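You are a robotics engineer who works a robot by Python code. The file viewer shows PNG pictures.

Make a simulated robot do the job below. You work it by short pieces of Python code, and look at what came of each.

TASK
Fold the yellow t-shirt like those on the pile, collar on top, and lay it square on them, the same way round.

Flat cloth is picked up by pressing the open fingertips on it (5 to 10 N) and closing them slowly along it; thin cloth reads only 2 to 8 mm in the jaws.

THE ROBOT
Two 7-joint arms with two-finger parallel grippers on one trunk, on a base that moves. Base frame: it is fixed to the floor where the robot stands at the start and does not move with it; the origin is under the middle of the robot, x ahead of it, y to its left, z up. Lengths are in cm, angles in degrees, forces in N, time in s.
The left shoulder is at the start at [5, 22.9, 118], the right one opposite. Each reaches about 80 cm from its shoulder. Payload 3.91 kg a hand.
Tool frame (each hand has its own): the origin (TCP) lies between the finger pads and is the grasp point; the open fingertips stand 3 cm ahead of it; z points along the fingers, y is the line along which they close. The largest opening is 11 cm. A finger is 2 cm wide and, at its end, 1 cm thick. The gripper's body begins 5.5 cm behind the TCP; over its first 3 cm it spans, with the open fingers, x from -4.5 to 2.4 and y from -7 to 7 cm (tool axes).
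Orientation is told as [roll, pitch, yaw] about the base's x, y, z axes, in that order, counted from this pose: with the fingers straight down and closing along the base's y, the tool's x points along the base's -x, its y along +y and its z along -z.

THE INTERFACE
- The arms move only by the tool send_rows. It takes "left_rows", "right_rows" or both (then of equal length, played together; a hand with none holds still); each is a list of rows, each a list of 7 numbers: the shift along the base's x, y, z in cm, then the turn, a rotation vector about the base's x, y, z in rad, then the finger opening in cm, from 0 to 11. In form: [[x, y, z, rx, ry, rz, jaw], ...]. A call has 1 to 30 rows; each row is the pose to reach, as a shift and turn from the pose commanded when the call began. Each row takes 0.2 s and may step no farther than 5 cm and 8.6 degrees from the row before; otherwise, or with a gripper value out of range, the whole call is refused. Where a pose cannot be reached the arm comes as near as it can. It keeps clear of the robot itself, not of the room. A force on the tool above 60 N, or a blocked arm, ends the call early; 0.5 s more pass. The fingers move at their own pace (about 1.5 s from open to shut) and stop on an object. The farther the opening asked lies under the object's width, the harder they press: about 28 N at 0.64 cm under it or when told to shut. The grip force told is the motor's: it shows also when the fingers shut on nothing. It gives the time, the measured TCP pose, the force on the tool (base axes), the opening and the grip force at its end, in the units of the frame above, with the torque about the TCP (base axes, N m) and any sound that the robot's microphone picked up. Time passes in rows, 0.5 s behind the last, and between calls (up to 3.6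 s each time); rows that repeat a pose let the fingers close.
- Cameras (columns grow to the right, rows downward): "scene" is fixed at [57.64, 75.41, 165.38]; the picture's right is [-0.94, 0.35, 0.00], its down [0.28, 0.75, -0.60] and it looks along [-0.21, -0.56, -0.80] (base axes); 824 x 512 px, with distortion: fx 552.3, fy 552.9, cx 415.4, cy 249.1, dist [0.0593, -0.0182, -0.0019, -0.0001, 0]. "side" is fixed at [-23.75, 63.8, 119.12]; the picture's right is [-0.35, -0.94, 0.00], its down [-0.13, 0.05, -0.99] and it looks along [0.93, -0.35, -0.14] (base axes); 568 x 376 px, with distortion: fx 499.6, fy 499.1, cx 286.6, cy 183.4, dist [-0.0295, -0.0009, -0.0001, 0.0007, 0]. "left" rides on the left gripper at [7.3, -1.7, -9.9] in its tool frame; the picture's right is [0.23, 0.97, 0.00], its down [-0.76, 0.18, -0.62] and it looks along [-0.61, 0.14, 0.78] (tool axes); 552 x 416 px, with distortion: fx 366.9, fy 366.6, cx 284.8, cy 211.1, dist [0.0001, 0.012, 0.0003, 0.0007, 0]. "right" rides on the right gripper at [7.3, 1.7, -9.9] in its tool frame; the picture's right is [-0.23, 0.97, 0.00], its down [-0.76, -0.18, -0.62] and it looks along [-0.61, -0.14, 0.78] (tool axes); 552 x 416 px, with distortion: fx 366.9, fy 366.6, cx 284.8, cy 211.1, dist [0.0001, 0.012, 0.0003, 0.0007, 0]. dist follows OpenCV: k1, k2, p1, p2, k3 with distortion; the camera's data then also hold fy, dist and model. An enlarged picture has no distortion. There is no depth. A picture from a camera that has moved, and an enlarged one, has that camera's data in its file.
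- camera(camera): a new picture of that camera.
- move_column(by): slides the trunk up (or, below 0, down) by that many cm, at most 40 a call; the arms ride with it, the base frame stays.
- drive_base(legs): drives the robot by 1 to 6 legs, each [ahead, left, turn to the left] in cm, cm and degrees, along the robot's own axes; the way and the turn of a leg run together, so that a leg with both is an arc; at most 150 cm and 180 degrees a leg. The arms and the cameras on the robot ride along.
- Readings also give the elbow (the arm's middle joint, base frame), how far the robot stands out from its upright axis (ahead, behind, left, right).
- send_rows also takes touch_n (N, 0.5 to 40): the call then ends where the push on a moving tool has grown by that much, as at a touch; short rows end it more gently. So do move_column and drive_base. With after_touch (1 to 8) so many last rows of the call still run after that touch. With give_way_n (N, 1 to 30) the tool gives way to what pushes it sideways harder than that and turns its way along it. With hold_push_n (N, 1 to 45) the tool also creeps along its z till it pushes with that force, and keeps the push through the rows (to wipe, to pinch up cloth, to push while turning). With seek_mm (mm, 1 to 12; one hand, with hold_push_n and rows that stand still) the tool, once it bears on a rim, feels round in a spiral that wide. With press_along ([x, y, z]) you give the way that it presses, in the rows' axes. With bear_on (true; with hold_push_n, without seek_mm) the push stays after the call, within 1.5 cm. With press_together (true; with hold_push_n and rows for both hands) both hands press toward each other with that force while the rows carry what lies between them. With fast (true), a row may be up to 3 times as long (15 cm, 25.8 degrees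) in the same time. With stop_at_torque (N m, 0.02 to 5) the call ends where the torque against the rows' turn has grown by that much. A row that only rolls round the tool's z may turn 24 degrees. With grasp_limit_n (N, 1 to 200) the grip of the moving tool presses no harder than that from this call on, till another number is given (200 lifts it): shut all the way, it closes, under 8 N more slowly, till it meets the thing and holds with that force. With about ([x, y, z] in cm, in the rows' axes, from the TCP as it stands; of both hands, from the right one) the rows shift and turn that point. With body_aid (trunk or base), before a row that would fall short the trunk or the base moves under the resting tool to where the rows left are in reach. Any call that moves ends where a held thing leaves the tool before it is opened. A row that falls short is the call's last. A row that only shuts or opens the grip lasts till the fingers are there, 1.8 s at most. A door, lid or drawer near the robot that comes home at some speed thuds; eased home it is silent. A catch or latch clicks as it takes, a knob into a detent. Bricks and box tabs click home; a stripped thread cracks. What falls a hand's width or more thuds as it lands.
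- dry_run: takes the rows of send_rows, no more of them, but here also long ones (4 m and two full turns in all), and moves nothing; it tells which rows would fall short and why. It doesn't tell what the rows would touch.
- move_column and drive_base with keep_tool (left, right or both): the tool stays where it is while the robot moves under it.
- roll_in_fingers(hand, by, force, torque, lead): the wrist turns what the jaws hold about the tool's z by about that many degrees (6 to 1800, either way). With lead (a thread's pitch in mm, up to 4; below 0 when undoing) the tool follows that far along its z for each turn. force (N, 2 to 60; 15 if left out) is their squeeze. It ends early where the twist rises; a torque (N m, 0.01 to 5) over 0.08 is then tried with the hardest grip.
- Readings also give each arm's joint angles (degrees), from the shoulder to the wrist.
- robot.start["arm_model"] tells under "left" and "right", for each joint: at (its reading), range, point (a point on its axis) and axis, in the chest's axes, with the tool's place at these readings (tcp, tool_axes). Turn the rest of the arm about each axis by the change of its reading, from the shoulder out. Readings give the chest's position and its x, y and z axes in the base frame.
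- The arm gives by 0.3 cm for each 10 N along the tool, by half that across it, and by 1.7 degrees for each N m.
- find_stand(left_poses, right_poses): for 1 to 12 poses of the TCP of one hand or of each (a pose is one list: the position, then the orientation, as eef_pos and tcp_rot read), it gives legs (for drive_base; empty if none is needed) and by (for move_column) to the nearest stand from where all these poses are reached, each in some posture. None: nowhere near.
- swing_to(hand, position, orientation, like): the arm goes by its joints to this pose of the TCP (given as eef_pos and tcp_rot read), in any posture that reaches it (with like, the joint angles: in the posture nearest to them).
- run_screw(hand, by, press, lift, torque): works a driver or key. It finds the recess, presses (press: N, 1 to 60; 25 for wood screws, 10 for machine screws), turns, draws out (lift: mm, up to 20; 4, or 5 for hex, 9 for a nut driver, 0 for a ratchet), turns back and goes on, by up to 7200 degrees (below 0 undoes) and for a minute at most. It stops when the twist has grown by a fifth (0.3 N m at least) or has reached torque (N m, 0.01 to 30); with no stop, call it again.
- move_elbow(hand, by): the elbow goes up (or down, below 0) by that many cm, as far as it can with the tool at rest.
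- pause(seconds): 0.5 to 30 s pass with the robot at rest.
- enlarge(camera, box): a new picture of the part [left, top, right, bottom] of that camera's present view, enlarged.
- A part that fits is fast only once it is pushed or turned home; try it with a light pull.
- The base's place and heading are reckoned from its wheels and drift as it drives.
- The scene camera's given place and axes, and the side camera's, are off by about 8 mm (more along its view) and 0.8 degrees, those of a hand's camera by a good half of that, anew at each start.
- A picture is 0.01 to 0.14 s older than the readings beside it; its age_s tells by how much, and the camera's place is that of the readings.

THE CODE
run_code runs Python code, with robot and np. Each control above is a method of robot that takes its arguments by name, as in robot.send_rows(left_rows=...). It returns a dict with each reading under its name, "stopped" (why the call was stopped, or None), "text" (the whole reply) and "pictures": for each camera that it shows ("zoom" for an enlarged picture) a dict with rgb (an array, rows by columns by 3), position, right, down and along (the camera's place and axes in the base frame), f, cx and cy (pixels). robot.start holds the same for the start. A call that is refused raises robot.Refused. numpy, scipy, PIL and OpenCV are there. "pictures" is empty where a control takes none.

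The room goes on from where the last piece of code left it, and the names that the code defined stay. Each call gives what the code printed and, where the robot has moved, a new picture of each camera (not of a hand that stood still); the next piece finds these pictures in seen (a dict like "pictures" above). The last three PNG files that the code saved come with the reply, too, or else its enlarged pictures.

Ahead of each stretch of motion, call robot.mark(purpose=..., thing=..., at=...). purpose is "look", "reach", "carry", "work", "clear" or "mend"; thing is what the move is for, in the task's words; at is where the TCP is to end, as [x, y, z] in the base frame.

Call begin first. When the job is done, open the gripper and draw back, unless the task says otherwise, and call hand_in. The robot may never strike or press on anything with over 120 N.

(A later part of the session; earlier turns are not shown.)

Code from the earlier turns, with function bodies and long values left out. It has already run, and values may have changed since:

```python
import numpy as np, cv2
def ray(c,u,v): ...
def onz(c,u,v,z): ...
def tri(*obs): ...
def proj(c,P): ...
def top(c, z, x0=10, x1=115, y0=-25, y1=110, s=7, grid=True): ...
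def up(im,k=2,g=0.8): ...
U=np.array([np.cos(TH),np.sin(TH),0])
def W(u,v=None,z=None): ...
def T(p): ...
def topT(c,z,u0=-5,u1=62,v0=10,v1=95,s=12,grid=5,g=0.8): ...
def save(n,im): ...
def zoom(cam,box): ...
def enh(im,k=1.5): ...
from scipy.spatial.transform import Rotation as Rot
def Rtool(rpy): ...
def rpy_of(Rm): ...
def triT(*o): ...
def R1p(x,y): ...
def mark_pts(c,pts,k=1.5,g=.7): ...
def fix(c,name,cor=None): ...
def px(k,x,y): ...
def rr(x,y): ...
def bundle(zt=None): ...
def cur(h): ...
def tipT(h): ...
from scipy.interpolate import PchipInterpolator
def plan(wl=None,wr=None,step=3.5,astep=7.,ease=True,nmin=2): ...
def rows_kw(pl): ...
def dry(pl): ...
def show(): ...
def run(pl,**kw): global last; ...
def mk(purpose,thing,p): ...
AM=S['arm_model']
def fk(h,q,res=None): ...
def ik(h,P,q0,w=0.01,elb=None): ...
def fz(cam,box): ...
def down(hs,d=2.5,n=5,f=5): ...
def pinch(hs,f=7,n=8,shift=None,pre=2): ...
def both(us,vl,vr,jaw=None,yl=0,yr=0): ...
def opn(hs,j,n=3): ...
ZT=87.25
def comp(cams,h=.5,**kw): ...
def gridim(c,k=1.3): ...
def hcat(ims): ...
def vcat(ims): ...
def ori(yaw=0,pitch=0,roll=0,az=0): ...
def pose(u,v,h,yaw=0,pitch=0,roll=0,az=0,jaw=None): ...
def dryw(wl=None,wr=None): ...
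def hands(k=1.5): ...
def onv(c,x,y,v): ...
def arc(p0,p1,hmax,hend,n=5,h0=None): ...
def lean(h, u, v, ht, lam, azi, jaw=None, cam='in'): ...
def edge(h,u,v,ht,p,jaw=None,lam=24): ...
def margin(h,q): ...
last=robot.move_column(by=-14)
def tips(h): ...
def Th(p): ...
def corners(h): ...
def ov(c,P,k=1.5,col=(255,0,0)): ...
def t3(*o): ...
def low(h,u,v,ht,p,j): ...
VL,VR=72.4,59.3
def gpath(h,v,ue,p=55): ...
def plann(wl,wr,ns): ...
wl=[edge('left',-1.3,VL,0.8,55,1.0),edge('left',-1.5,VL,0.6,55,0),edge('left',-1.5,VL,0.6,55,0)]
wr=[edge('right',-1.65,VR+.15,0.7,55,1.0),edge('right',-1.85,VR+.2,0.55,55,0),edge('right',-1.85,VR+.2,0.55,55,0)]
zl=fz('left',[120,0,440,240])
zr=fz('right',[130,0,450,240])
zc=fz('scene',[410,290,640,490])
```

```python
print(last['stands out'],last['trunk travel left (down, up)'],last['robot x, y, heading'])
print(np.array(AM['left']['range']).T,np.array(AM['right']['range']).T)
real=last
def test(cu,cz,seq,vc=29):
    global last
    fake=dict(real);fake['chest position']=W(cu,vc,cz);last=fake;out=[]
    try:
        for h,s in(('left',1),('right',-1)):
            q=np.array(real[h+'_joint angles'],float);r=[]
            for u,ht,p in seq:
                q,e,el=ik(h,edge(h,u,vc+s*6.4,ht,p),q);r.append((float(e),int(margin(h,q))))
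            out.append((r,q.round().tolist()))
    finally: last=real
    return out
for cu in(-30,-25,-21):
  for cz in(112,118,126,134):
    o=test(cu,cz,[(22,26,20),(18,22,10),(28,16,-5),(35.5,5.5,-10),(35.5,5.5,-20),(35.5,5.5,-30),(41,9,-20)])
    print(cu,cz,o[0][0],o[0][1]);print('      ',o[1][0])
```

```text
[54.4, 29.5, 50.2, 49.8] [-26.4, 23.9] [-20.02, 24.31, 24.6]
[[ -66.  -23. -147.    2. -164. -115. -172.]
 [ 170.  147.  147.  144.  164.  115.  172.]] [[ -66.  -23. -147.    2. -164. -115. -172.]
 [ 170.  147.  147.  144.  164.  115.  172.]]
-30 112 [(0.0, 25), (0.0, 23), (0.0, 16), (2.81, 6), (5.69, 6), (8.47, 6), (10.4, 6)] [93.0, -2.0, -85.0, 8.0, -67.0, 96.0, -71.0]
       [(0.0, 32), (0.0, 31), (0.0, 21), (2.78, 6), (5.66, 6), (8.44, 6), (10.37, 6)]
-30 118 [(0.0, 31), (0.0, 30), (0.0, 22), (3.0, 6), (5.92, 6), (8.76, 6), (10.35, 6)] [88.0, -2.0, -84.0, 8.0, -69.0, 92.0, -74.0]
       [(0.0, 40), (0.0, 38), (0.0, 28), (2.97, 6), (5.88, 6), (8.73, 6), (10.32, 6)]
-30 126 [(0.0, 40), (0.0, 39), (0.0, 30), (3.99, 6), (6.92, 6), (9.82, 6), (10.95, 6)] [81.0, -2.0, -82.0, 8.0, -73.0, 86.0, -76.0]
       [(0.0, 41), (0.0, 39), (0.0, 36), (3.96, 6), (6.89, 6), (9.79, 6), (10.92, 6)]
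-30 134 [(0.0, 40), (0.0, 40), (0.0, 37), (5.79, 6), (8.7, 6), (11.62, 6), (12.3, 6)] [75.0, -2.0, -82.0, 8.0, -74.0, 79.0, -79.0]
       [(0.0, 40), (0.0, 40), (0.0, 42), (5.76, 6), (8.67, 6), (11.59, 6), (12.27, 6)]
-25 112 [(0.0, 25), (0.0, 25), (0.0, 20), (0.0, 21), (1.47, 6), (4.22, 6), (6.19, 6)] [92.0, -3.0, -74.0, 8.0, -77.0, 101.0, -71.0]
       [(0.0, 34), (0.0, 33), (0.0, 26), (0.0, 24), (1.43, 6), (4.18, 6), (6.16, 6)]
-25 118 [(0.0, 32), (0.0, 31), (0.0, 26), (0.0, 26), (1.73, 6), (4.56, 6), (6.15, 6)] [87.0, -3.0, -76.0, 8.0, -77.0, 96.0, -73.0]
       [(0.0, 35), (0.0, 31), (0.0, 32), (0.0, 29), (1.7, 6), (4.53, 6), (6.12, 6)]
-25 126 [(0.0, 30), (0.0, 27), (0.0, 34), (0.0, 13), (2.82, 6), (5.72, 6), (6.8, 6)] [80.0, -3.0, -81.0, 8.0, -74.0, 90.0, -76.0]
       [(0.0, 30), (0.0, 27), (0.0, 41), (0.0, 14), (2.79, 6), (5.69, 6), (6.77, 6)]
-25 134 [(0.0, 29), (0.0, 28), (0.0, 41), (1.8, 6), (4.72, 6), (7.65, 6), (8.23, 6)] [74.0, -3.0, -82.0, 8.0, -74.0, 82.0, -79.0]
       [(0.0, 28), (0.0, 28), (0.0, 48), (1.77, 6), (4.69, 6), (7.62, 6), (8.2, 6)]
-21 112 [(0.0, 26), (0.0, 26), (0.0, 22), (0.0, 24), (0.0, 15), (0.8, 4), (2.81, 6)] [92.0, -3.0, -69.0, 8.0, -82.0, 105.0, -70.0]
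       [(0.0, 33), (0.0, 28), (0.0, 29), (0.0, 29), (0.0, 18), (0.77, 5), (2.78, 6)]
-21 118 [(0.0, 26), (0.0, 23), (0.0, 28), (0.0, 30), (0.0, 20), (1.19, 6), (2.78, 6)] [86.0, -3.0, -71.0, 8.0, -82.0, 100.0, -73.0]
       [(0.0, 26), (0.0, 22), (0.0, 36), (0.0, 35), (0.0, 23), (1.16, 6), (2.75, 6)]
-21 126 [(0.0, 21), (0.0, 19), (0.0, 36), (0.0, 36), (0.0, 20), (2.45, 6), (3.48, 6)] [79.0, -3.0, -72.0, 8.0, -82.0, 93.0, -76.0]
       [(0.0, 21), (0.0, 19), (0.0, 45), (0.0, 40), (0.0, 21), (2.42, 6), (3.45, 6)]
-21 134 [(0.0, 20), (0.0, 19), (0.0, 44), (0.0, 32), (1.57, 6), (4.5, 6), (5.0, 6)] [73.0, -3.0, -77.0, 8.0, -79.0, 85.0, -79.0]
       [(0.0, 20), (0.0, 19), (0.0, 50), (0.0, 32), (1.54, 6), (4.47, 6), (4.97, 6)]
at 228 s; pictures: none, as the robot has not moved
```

```python
VL2,VR2=72.42,59.5
wl=[edge('left',-1.5,VL2,3,52),edge('left',0.3,VL2,8.5,38)]
wr=[edge('right',-1.8,VR2,3,52),edge('right',0.1,VR2,8.5,38)]
mk('carry','yellow t-shirt',wl[-1])
run(plan(wl,wr,step=1.8,astep=4));show()
zl=fz('left',[120,0,440,240]);zr=fz('right',[130,0,450,240])
save('a',hcat([enh(zl['rgb'],1.5),enh(zr['rgb'],1.5)]))
zs=fz('side',[130,250,370,376]);save('b',enh(zs['rgb'],1.5))
```

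```text
["left joints allow a turn about the tool's z of: [150.0, -240.0]", "right joints allow a turn about the tool's z of: [200.0, -150.0]"]
left tip [ 0.26 72.44  8.23] open 0.75 F [-0.1 -0.3 -0.4] grip 20.2 q [92.8, 41.6, -80.7, 107.7, -107.5, 62.7, -27.8] elbow [-25. 108. 106.]
right tip [ 0.09 59.48  8.23] open 0.7 F [-0.4 -0.  -0.6] grip 21.0 q [112.9, 40.0, -105.4, 108.2, -100.4, 48.1, -22.0] elbow [-27.  24. 114.]
stopped None t 229.3 chest [-54.9  65.5 104.6]
at 230 s; pictures: scene, right, left, side, a.png, b.png
```

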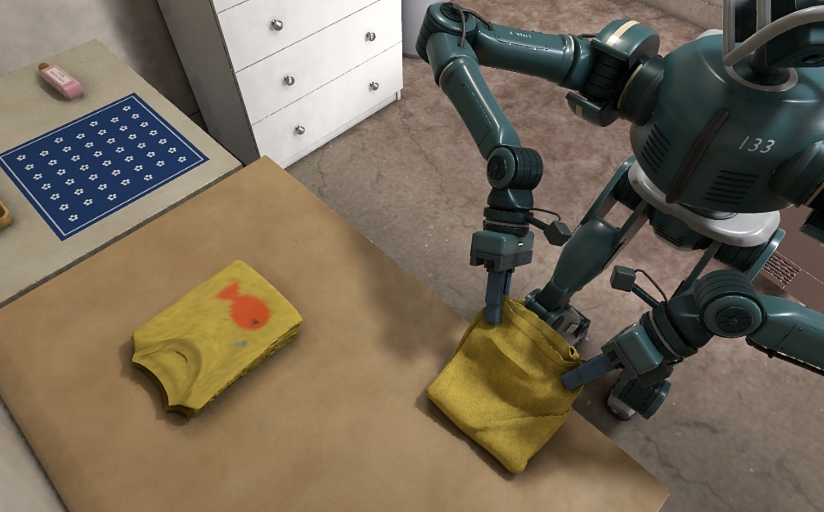

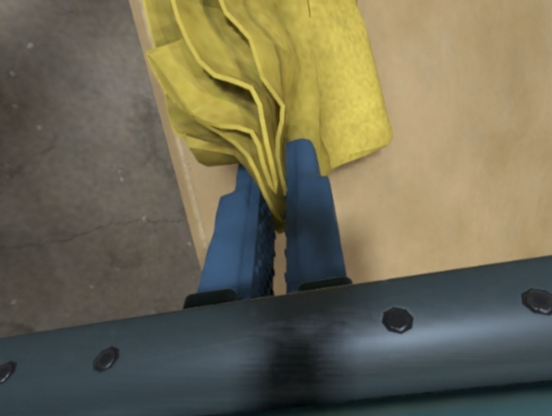

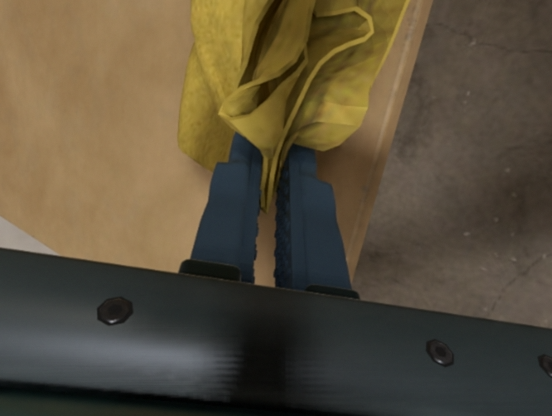

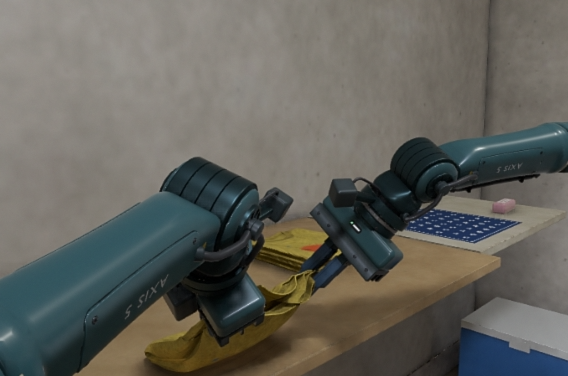

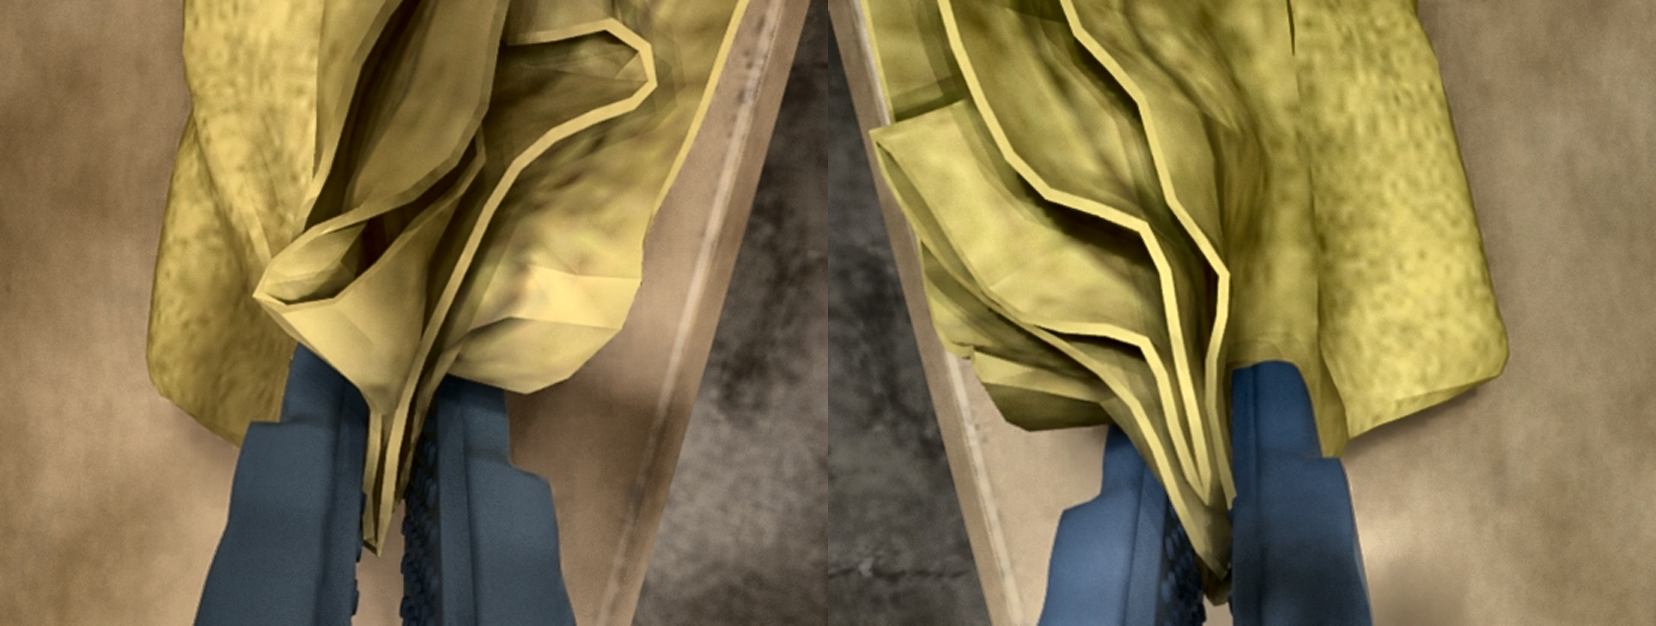

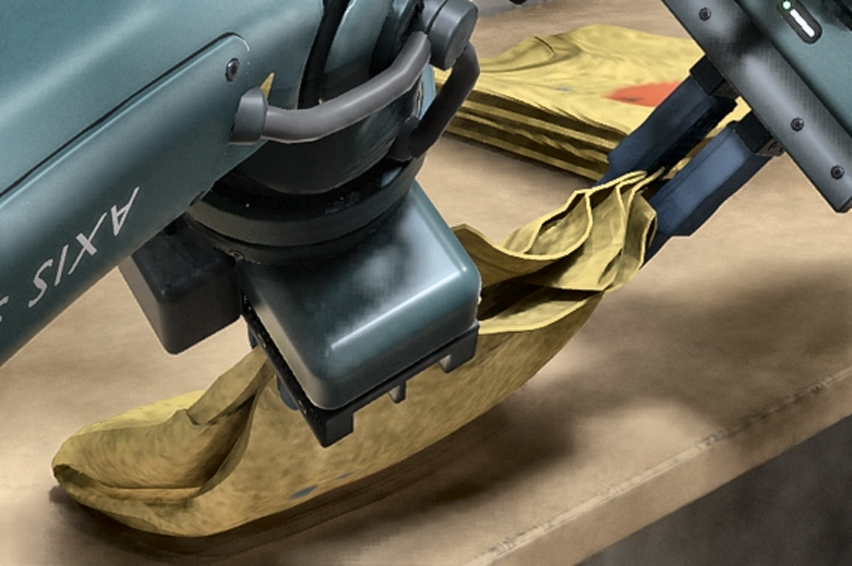

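```python
mk('carry','yellow t-shirt',edge('left',-12,VL2,25.5,5))
last=robot.move_column(by=12.5);show()
if not last['stopped']:
    wl=[edge('left',-4,VL2,24,24),edge('left',-12,VL2,25.5,5)]
    wr=[edge('right',-4.1,VR2,24,24),edge('right',-12,VR2,25.5,5)]
    pl=plan(wl,wr,step=2.0,astep=5);dry(pl)
    run(pl);show()
print(last['stands out'],last['robot x, y, heading'])
```

```text
left tip [ 0.34 72.39 20.73] open 0.75 F [-0.4  0.5 -0.6] grip 20.3 q [94.4, 41.7, -82.2, 107.6, -106.8, 62.0, -27.5] elbow [-25. 108. 118.]
right tip [5.000e-02 5.948e+01 2.072e+01] open 0.7 F [ 0.2  0.1 -0.4] grip 21.2 q [114.2, 39.7, -106.5, 108.2, -99.6, 47.5, -21.8] elbow [-27.  24. 127.]
stopped None t 231.7 chest [-54.8  65.7 116.8]
8 rows: every row is in reach
["left joints allow a turn about the tool's z of: [150.0, -200.0]", "right joints allow a turn about the tool's z of: [230.0, -150.0]"]
left tip [-12.18  72.46  25.46] open 0.72 F [-0.9 -0.3  0.3] grip 20.0 q [101.4, 40.1, -74.3, 105.9, -70.8, 85.3, -20.9] elbow [-26. 107. 122.]
right tip [-12.19  59.57  25.58] open 0.69 F [-0.3 -0.3  0. ] grip 21.5 q [119.7, 40.3, -97.1, 105.6, -59.1, 71.7, -26.3] elbow [-28.  24. 129.]
stopped None t 233.7 chest [-54.9  65.6 116.9]
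[47.7, 29.5, 48.0, 47.6] [-20.03, 24.3, 24.6]
at 234 s; pictures: scene, right, left, side
```

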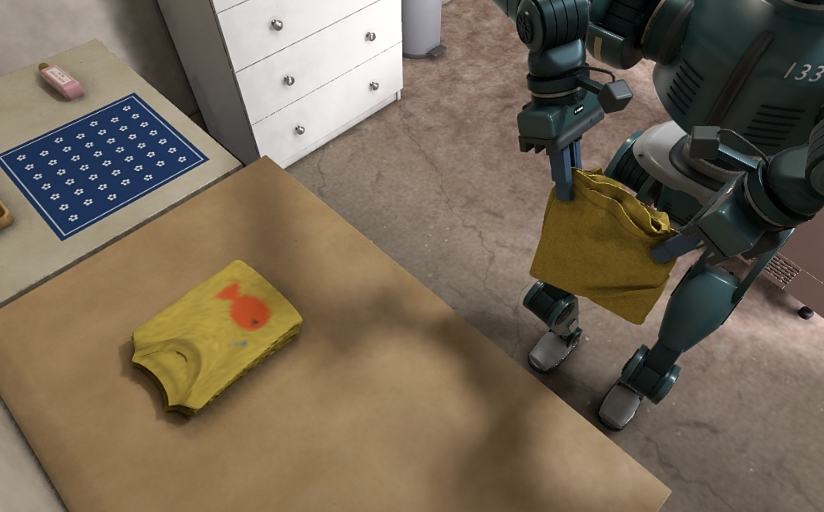

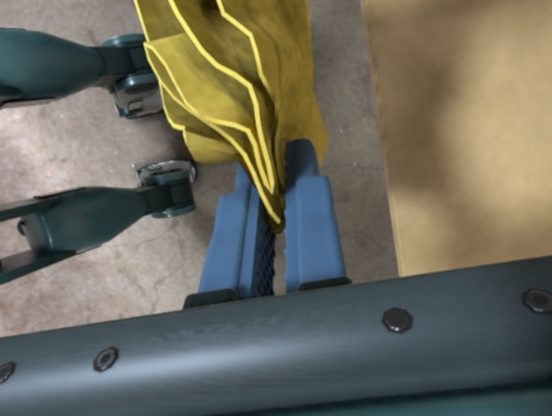

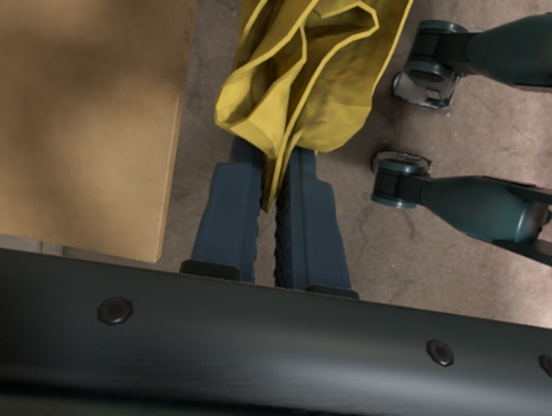

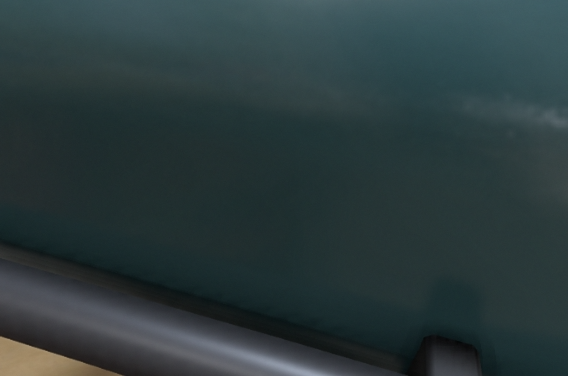

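```python
c=fix(seen['scene'],'scene')
print('dresser',[T(onz(c,*p,0)).round(0) for p in((402,100),(290,163),(425,55))])
print('robot',T(np.array([*last['robot x, y, heading'][:2],0])).round(1),np.degrees(np.arctan2(U[1],U[0])),'first stand',T(np.zeros(3)).round(1))
print('feet',[T(onz(c,*p,0)).round(0) for p in((537,373),(607,430))])
zp=fz('scene',[110,240,330,430]);PILE0=zp
save('a',topT(zp,ZT+3.8,u0=12,u1=46,v0=14,v1=44,s=24,grid=2))
zz=fz('scene',[510,150,700,335]);save('b',enh(zz['rgb'],1.3))
```

```text
dresser [array([-112.,  -74.,    0.]), array([-49., -78.,   0.]), array([-146.,  -91.,    0.])]
robot [-54.9  65.3   0. ] 24.8 first stand [-46.9  34.9   0. ]
feet [array([-45.,  55.,   0.]), array([-45.,  81.,  -0.])]
at 234 s; pictures: a.png, b.png
```

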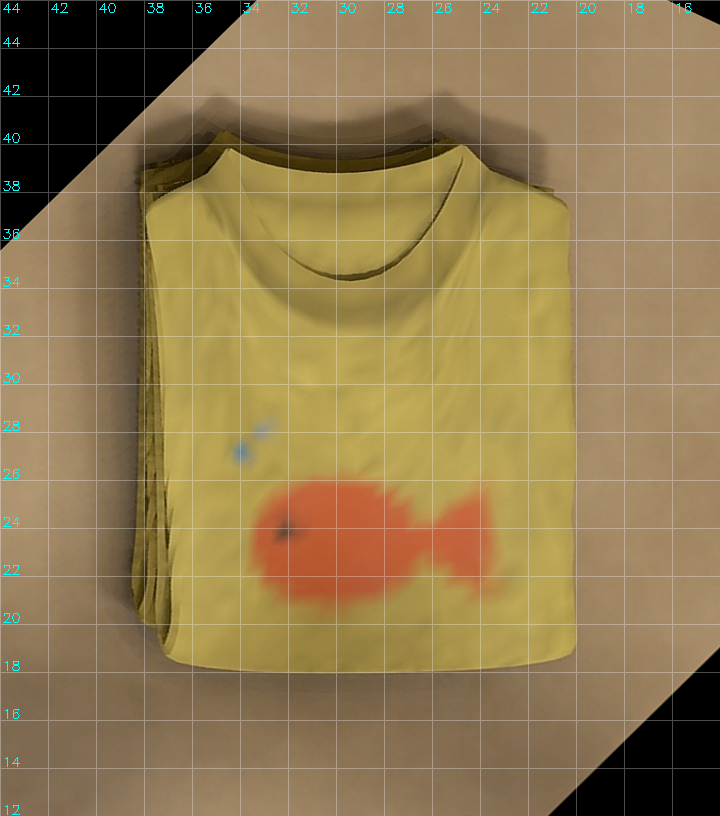

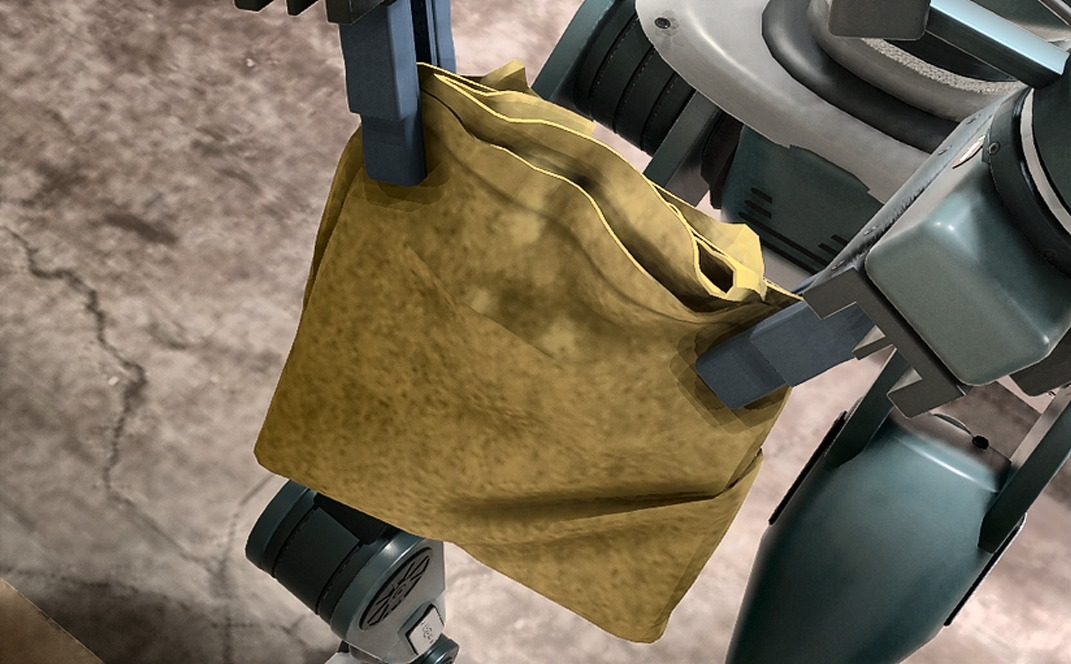

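```python
mk('carry','yellow t-shirt',edge('left',20.7,35.4,25.5,5))
last=robot.drive_base(legs=[[32.9,-37.0,0]]);show();print(last['text'])
```

```text
left tip [20.95 35.18 25.41] open 0.72 F [ 0.3 -0.3  0.9] grip 20.2 q [101.4, 40.0, -74.4, 105.7, -70.8, 85.3, -21.1] elbow [  8.  70. 122.]
right tip [20.95 22.17 25.61] open 0.69 F [-0.4 -0.2 -0.6] grip 21.3 q [119.6, 40.3, -97.1, 105.5, -59.1, 71.8, -26.4] elbow [  5. -13. 129.]
stopped None t 238.4 chest [-21.8  28.5 116.9]
time: 238.4
left_eef_pos: [60.73, 29.72, 115.39]
left_tcp_rot: [-5.6, 23.8, 112.4]
left_ft_force: [0.4, -0.2, 0.9]
left_moment: [0.01, -0.08, -0.05]
left_opening: 0.72
left_grasp_force: 20.2
left_joint angles: [101.4, 40.0, -74.4, 105.7, -70.8, 85.3, -21.1]
left_elbow: [34.91, 54.55, 122.31]
right_eef_pos: [67.21, 15.69, 115.59]
right_tcp_rot: [5.5, 24.1, -63.2]
right_ft_force: [-0.3, -0.4, -0.6]
right_moment: [-0.02, -0.11, 0.03]
right_opening: 0.69
right_grasp_force: 21.3
right_joint angles: [119.6, 40.3, -97.1, 105.5, -59.1, 71.8, -26.4]
right_elbow: [67.06, -21.78, 128.95]
trunk travel left (down, up): [-38.8, 11.5]
robot x, y, heading: [25.6, 4.39, 24.8]
stands out: [47.8, 29.5, 48.0, 47.6]
chest position: [25.49, 4.69, 116.86]
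chest axes: [[0.908, 0.4189, 0.0], [-0.4189, 0.908, -0.0005], [-0.0002, 0.0004, 1.0]]
at 238 s; pictures: scene, right, left, side
```

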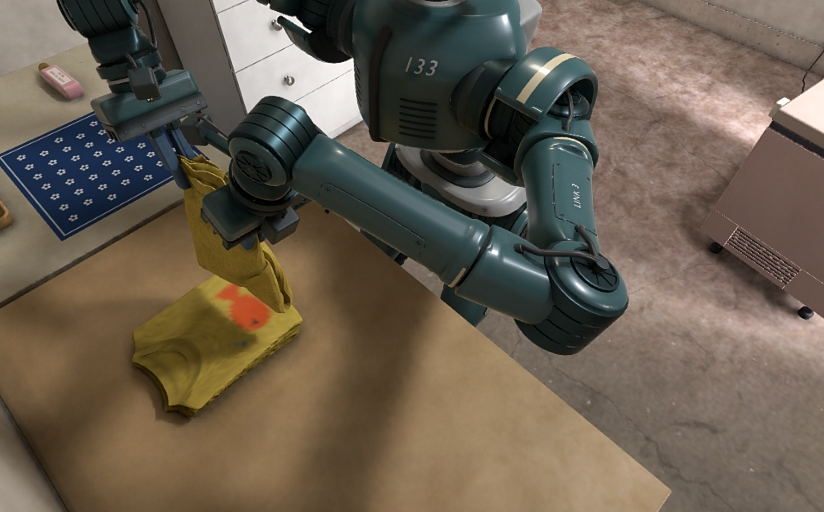

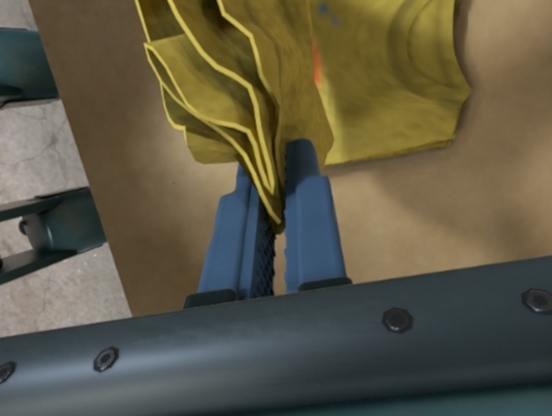

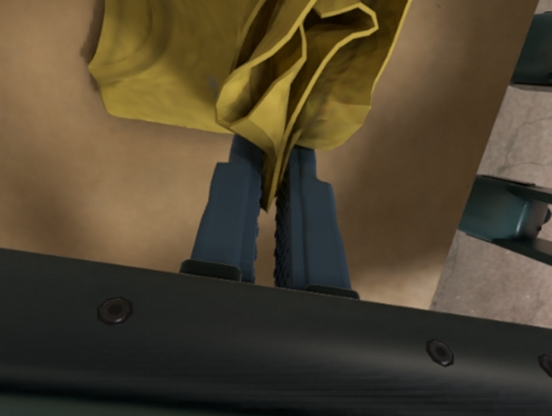

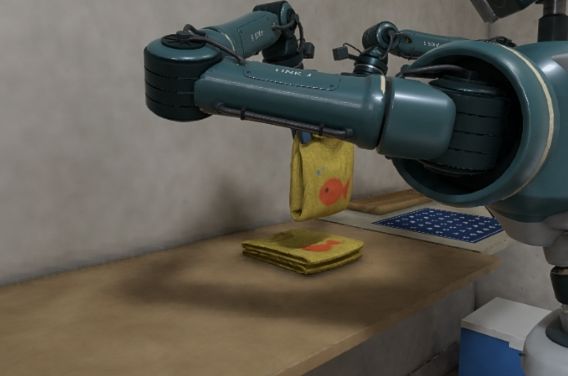

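```python
zs=fz('side',[225,120,385,285]);zc=fz('scene',[140,130,340,345])
P=np.vstack([corners('left'),corners('right')])
save('a',ov(zs,P,2.2));save('b',ov(zc,P,1.8))
cl=fix(seen['left'],'left');cr=fix(seen['right'],'right')
save('c',hcat([topT(c,ZT+3.8,u0=12,u1=46,v0=14,v1=44,s=20,grid=2) for c in(cl,cr)]))
print(zs['rgb'].shape,zc['rgb'].shape)
```

```text
(377, 568, 3) (511, 824, 3)
at 239 s; pictures: a.png, b.png, c.png
```

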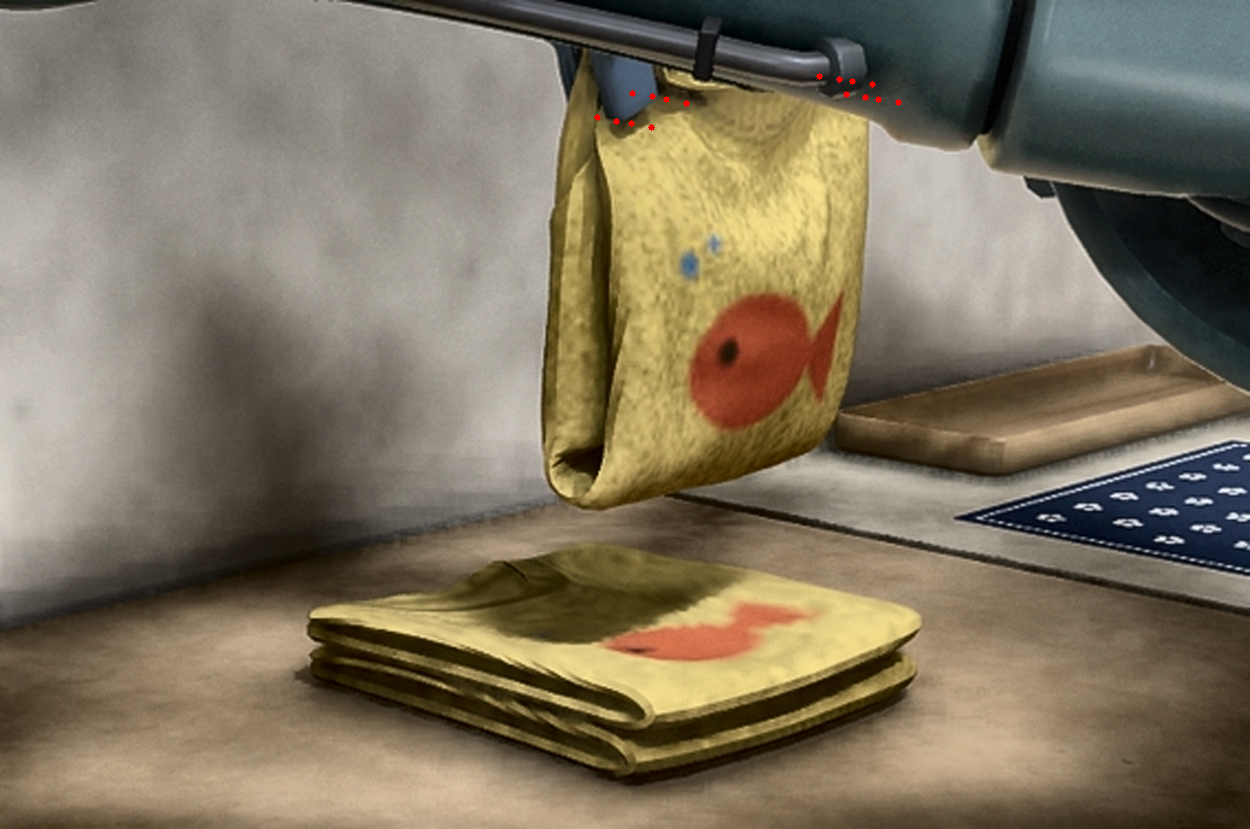

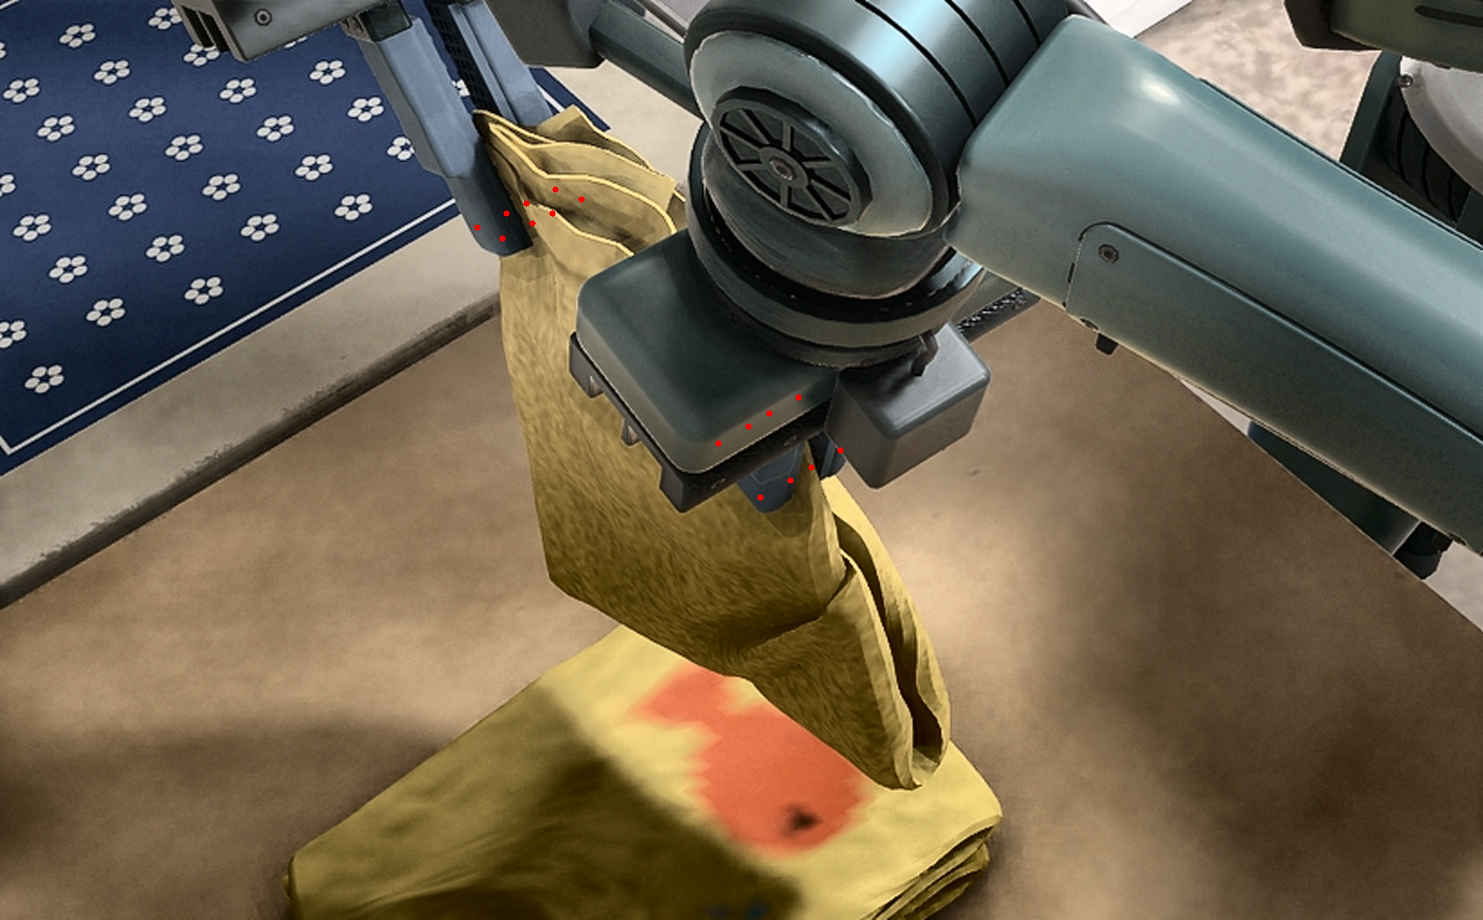

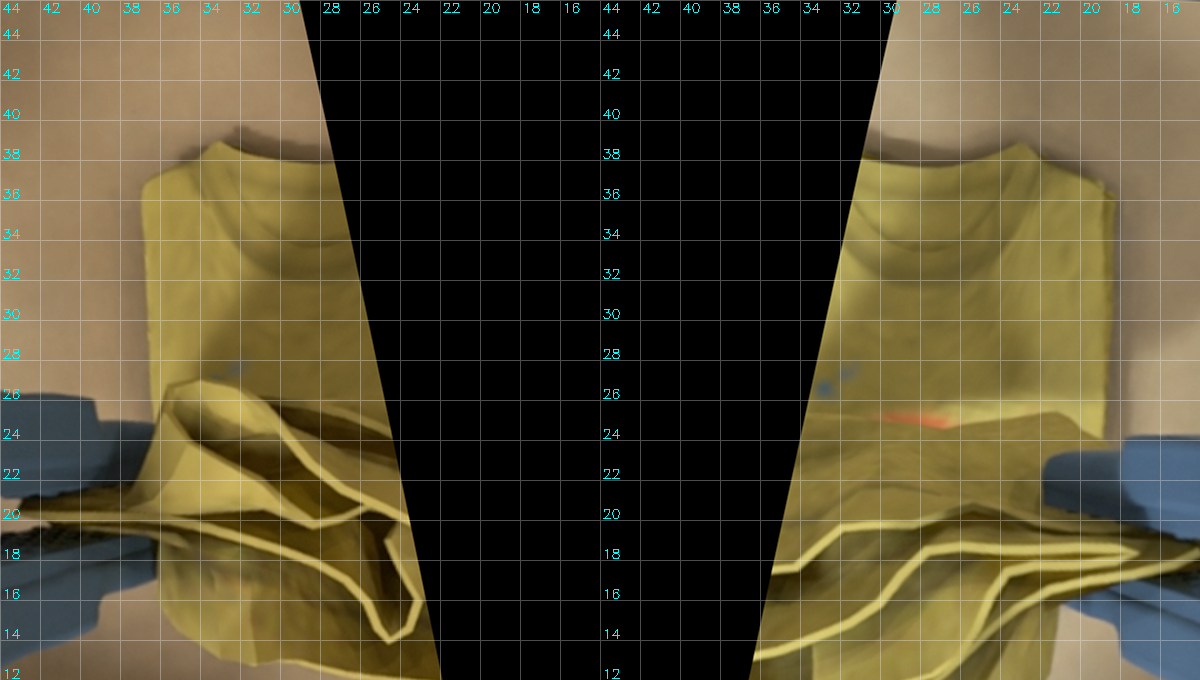

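```python
a,b=2.2,1.8
print('pkt L bottom',t3((zs,585/a,507/a),(zc,918/b,786/b)))
print('pkt L loop in',t3((zs,578/a,470/a),(zc,925/b,745/b)))
print('pkt R bottom',t3((zs,800/a,455/a),(zc,556/b,582/b)))
print('pile near L',t3((zs,650/a,712/a),(zc,1001/b,818/b)))
print('pile eye',t3((zs,640/a,651/a),(zc,800/b,820/b)))
def sp(u,v,h): return proj(PILE0,W(u,v,ZT+h))[0]
print('pile near R',t3((zs,920/a,620/a),(PILE0,*sp(18.9,20.05,3.8))))
print('pile sh L',t3((zs,310/a,612/a),(PILE0,*sp(37.3,37.95,3.8))))
print('pile neck R',t3((zs,505/a,561/a),(PILE0,*sp(39.9,24.75,3.8))))
print('finger L outer far corner',t3((zs,570/a,108/a),(zc,765/b,512/b)),[Th(p) for p in corners('left')])
for nm,p in(('eye',(729,353)),('fish top',(770,294)),('fish bottom',(730,430))):
    print(nm,[Th(onz(zs,p[0]/a,p[1]/a,ZT+h)) for h in(12,14,16,18)])
```

```text
pkt L bottom (array([21.48, 37.86, 10.63]), [0.22, 0.22])
pkt L loop in (array([21.03, 38.24, 12.37]), [0.17, 0.17])
pkt R bottom (array([24.98, 21.05,  9.52]), [0.36, 0.36])
pile near L (array([18.67, 36.93,  3.3 ]), [0.08, 0.08])
pile eye (array([23.84, 31.92,  3.54]), [0.04, 0.04])
pile near R (array([18.89, 19.89,  3.45]), [0.11, 0.11])
pile sh L (array([37.28, 37.87,  3.7 ]), [0.02, 0.02])
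pile neck R (array([39.87, 24.  ,  2.92]), [0.1, 0.1])
finger L outer far corner (array([22.72, 37.03, 25.53]), [0.08, 0.08]) [array([21.34, 36.09, 25.04]), array([21.27, 34.26, 25.84]), array([22.34, 36.09, 25.13]), array([22.26, 34.26, 25.93]), array([20.63, 36.09, 24.97]), array([20.55, 34.26, 25.78]), array([19.63, 36.09, 24.88]), array([19.55, 34.26, 25.69])]
eye [array([35.62, 12.92, 12.  ]), array([27.68, 22.19, 14.  ]), array([19.74, 31.47, 16.  ]), array([11.81, 40.74, 18.  ])]
fish top [array([47.31, -4.22, 12.  ]), array([38.17,  6.81, 14.  ]), array([29.04, 17.84, 16.  ]), array([19.9 , 28.88, 18.  ])]
fish bottom [array([23.04, 27.52, 12.  ]), array([16.39, 35.29, 14.  ]), array([ 9.74, 43.07, 16.  ]), array([ 3.1 , 50.85, 18.  ])]
at 239 s; pictures: none, as the robot has not moved
```

```python
DU,DV=0.6,1.05
def both(u,vc,ht,p,jaw=None,half=6.5):
    return edge('left',u-DU,vc-DV+half,ht,p,jaw),edge('right',u-DU+.1,vc-DV-half,ht,p,jaw)
def pb(seq,**kw):
    z=[both(*s) for s in seq];return plan([a for a,b in z],[b for a,b in z],**kw)
s1=[(18.9,29.0,22.3,-2),(18.4,28.85,20.2,-6),(19.8,28.85,18.7,-10),(23,28.95,16.6,-15)]
s2=[(27.3,29.1,12.9,-20),(31,29.25,9,-22),(33.1,29.3,6.1,-22)]
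dry(pb(s1+s2,step=1.6,astep=4))
mk('carry','yellow t-shirt',both(*s2[-1])[0])
run(pb(s1,step=1.3,astep=3.5));show()
zs=fz('side',[225,150,385,285]);zc=fz('scene',[110,200,340,425])
save('a',enh(zs['rgb'],2.2));save('b',enh(zc['rgb'],1.8))
```

```text
19 rows: every row is in reach
["left joints allow a turn about the tool's z of: [150.0, -230.0]", "right joints allow a turn about the tool's z of: [230.0, -140.0]"]
left tip [22.37 34.35 16.59] open 0.71 F [-0.   0.7  0.2] grip 19.7 q [90.5, 33.9, -78.7, 91.0, -64.5, 88.2, -27.5] elbow [ 10.  67. 118.]
right tip [22.59 21.33 16.55] open 0.69 F [ 0.6  0.3 -0.7] grip 21.3 q [106.4, 35.3, -101.2, 91.4, -50.7, 76.9, -35.5] elbow [  8. -11. 124.]
stopped None t 241.4 chest [-21.8  28.3 116.7]
at 241 s; pictures: scene, right, left, side, a.png, b.png
```

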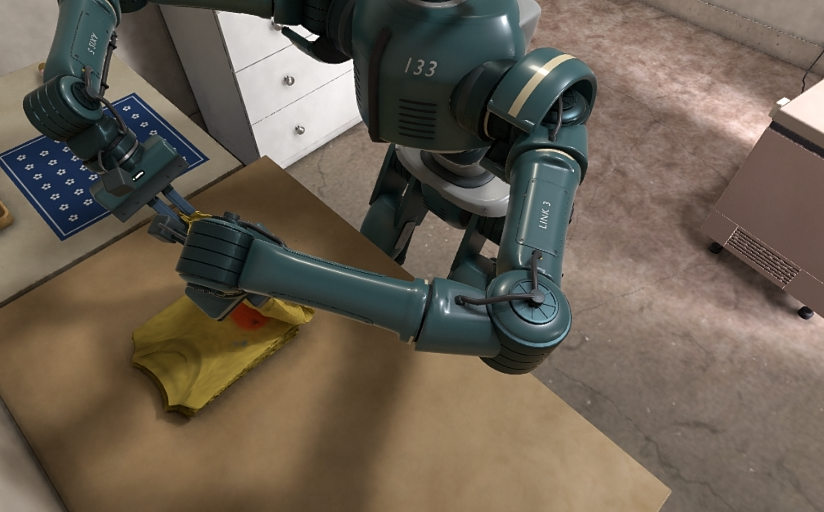

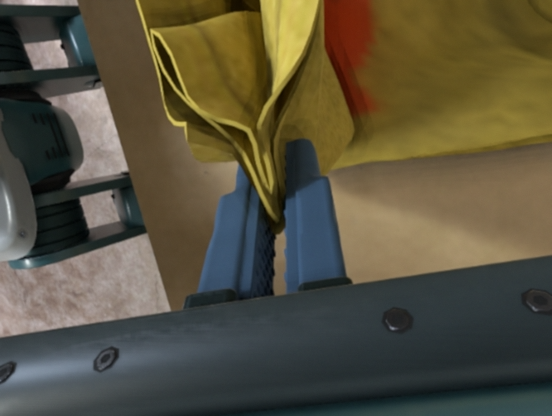

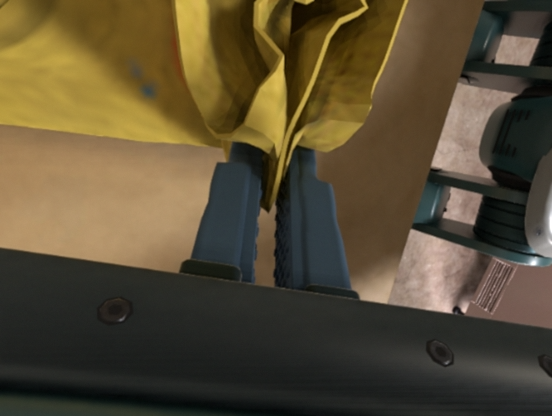

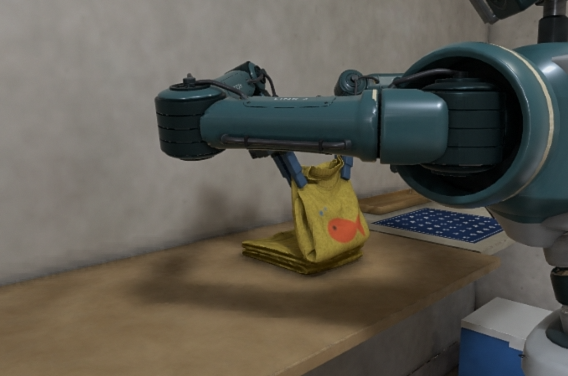

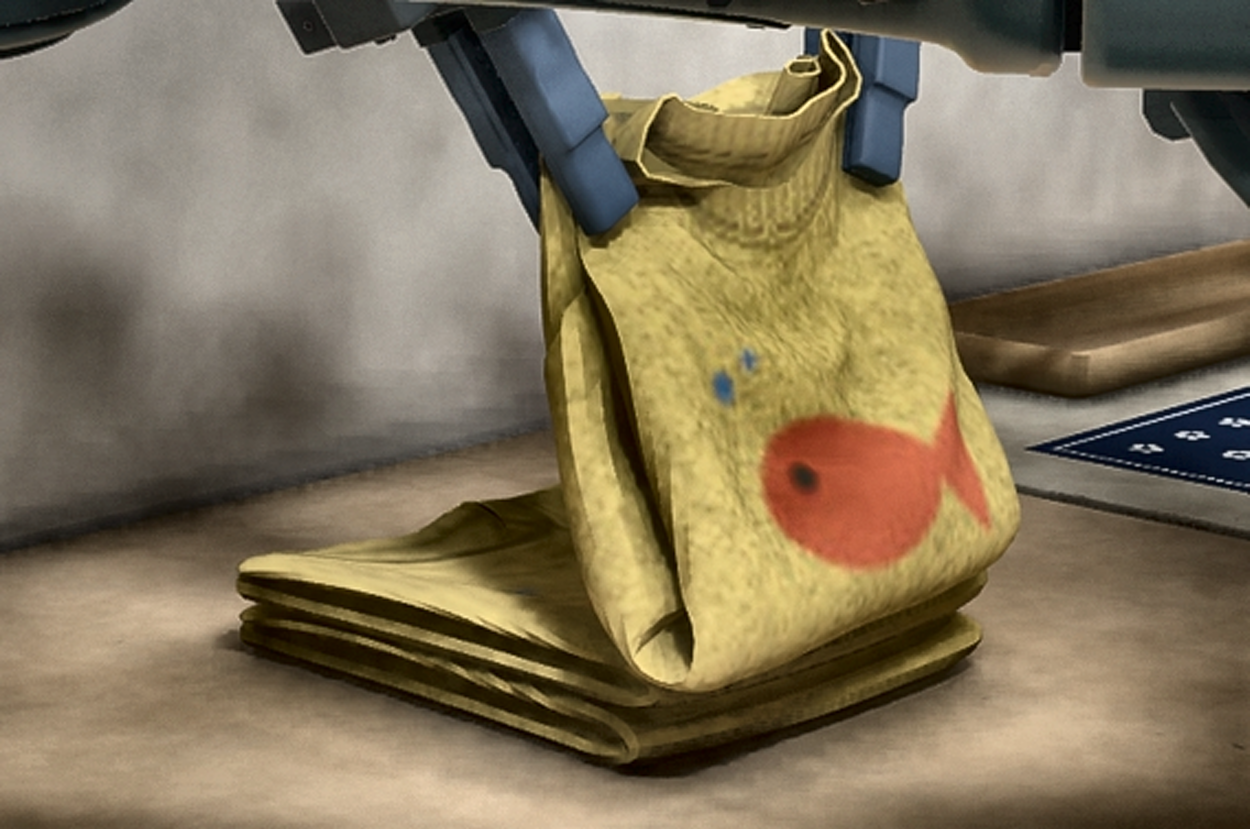

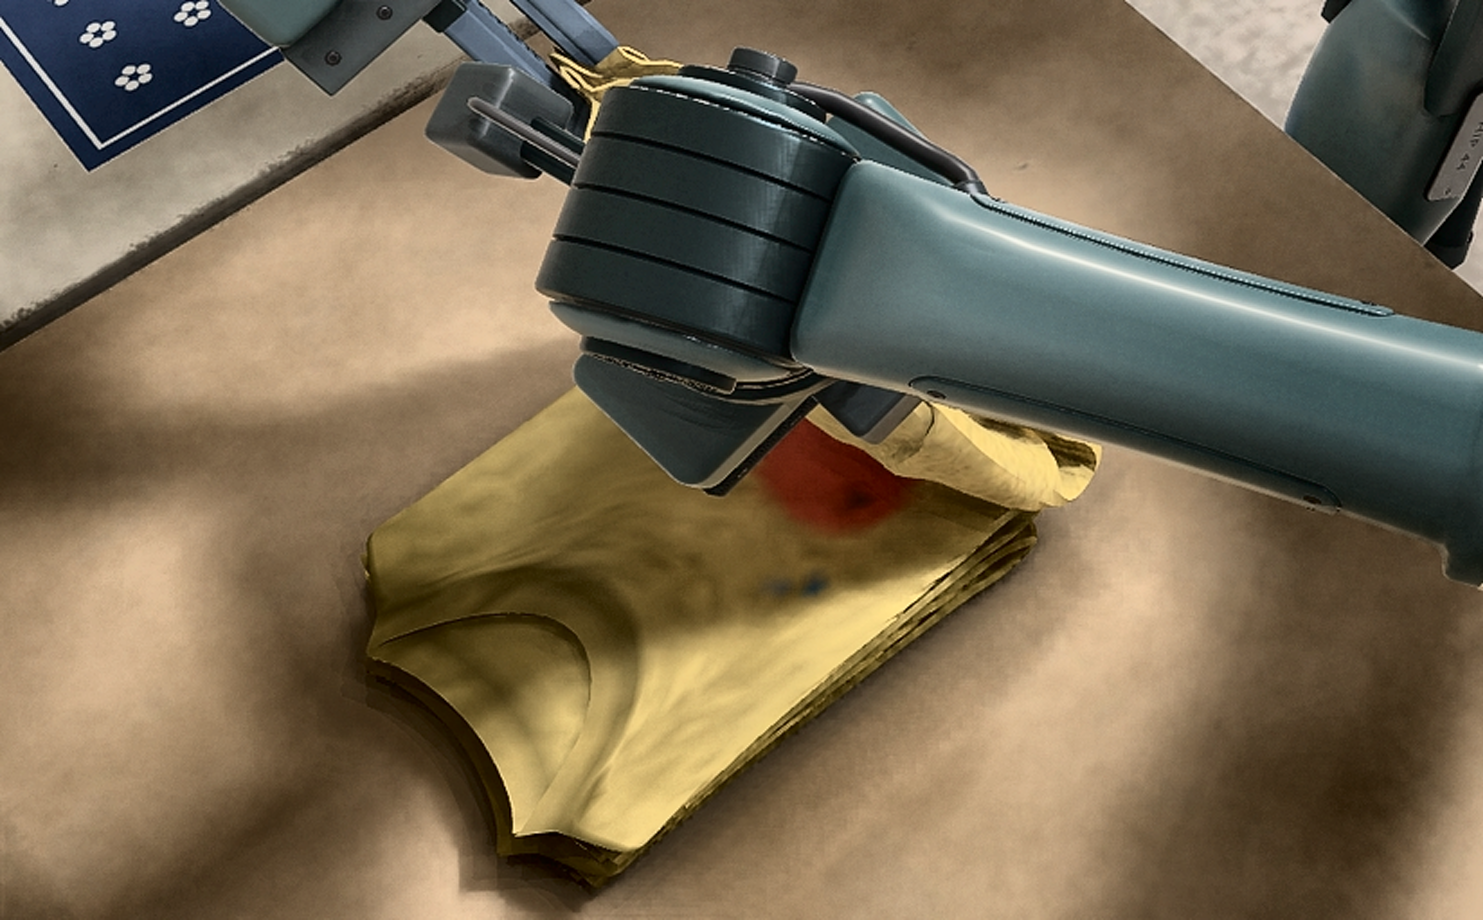

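```python
print('fold L',t3((zs,690/a,672/a),(zc,1098/b,470/b)),t3((zs,665/a,686/a),(zc,1068/b,503/b)))
print('pile near L',t3((zs,655/a,697/a),(zc,1036/b,513/b)))
print('pile sh L',t3((zs,240/a,565/a),(zc,638/b,848/b)))
print('R end',[Th(onz(zs,1020/a,525/a,ZT+h)) for h in(5,5.5,6,6.5)])
print('eye',[Th(onz(zs,801/a,477/a,ZT+h)) for h in(9,9.5,10,10.5)])
```

```text
fold L (array([16.76, 37.73,  4.24]), [0.09, 0.09]) (array([18.16, 37.44,  3.37]), [0.21, 0.21])
pile near L (array([19.18, 36.63,  2.68]), [0.1, 0.1])
pile sh L (array([37.14, 37.92,  3.73]), [0.05, 0.05])
R end [array([18.36, 18.86,  5.  ]), array([17.23, 20.45,  5.5 ]), array([16.09, 22.05,  6.  ]), array([14.96, 23.64,  6.5 ])]
eye [array([17.64, 31.51,  9.  ]), array([16.32, 33.11,  9.5 ]), array([15. , 34.7, 10. ]), array([13.68, 36.3 , 10.5 ])]
at 241 s; pictures: none, as the robot has not moved
```

```python
s2=[(26.7,29.0,15.5,-18),(30.2,29.15,12.1,-21),(32.3,29.25,8.7,-22),(33.0,29.3,6.4,-22)]
pl=pb(s2,step=1.3,astep=3.5);dry(pl)
mk('carry','yellow t-shirt',both(*s2[-1])[0])
run(pl);show()
zs=fz('side',[225,180,385,285]);zc=fz('scene',[110,230,340,425])
save('a',enh(zs['rgb'],2.2));save('b',enh(zc['rgb'],1.8))
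```

```text
13 rows: every row is in reach
["left joints allow a turn about the tool's z of: [120.0, -230.0]", "right joints allow a turn about the tool's z of: [240.0, -120.0]"]
left tip [32.36 34.71  6.53] open 0.71 F [-0.1 -1.  -0.6] grip 20.2 q [82.5, 15.8, -82.4, 47.8, -67.2, 93.7, -52.5] elbow [ 13.  58. 113.]
right tip [32.46 21.95  6.42] open 0.69 F [-0.3  0.   0.2] grip 20.8 q [90.2, 15.2, -101.6, 47.2, -50.2, 87.8, -57.2] elbow [ 14.  -1. 116.]
stopped None t 244.6 chest [-21.8  28.3 116.7]
at 245 s; pictures: scene, right, left, side, a.png, b.png
```

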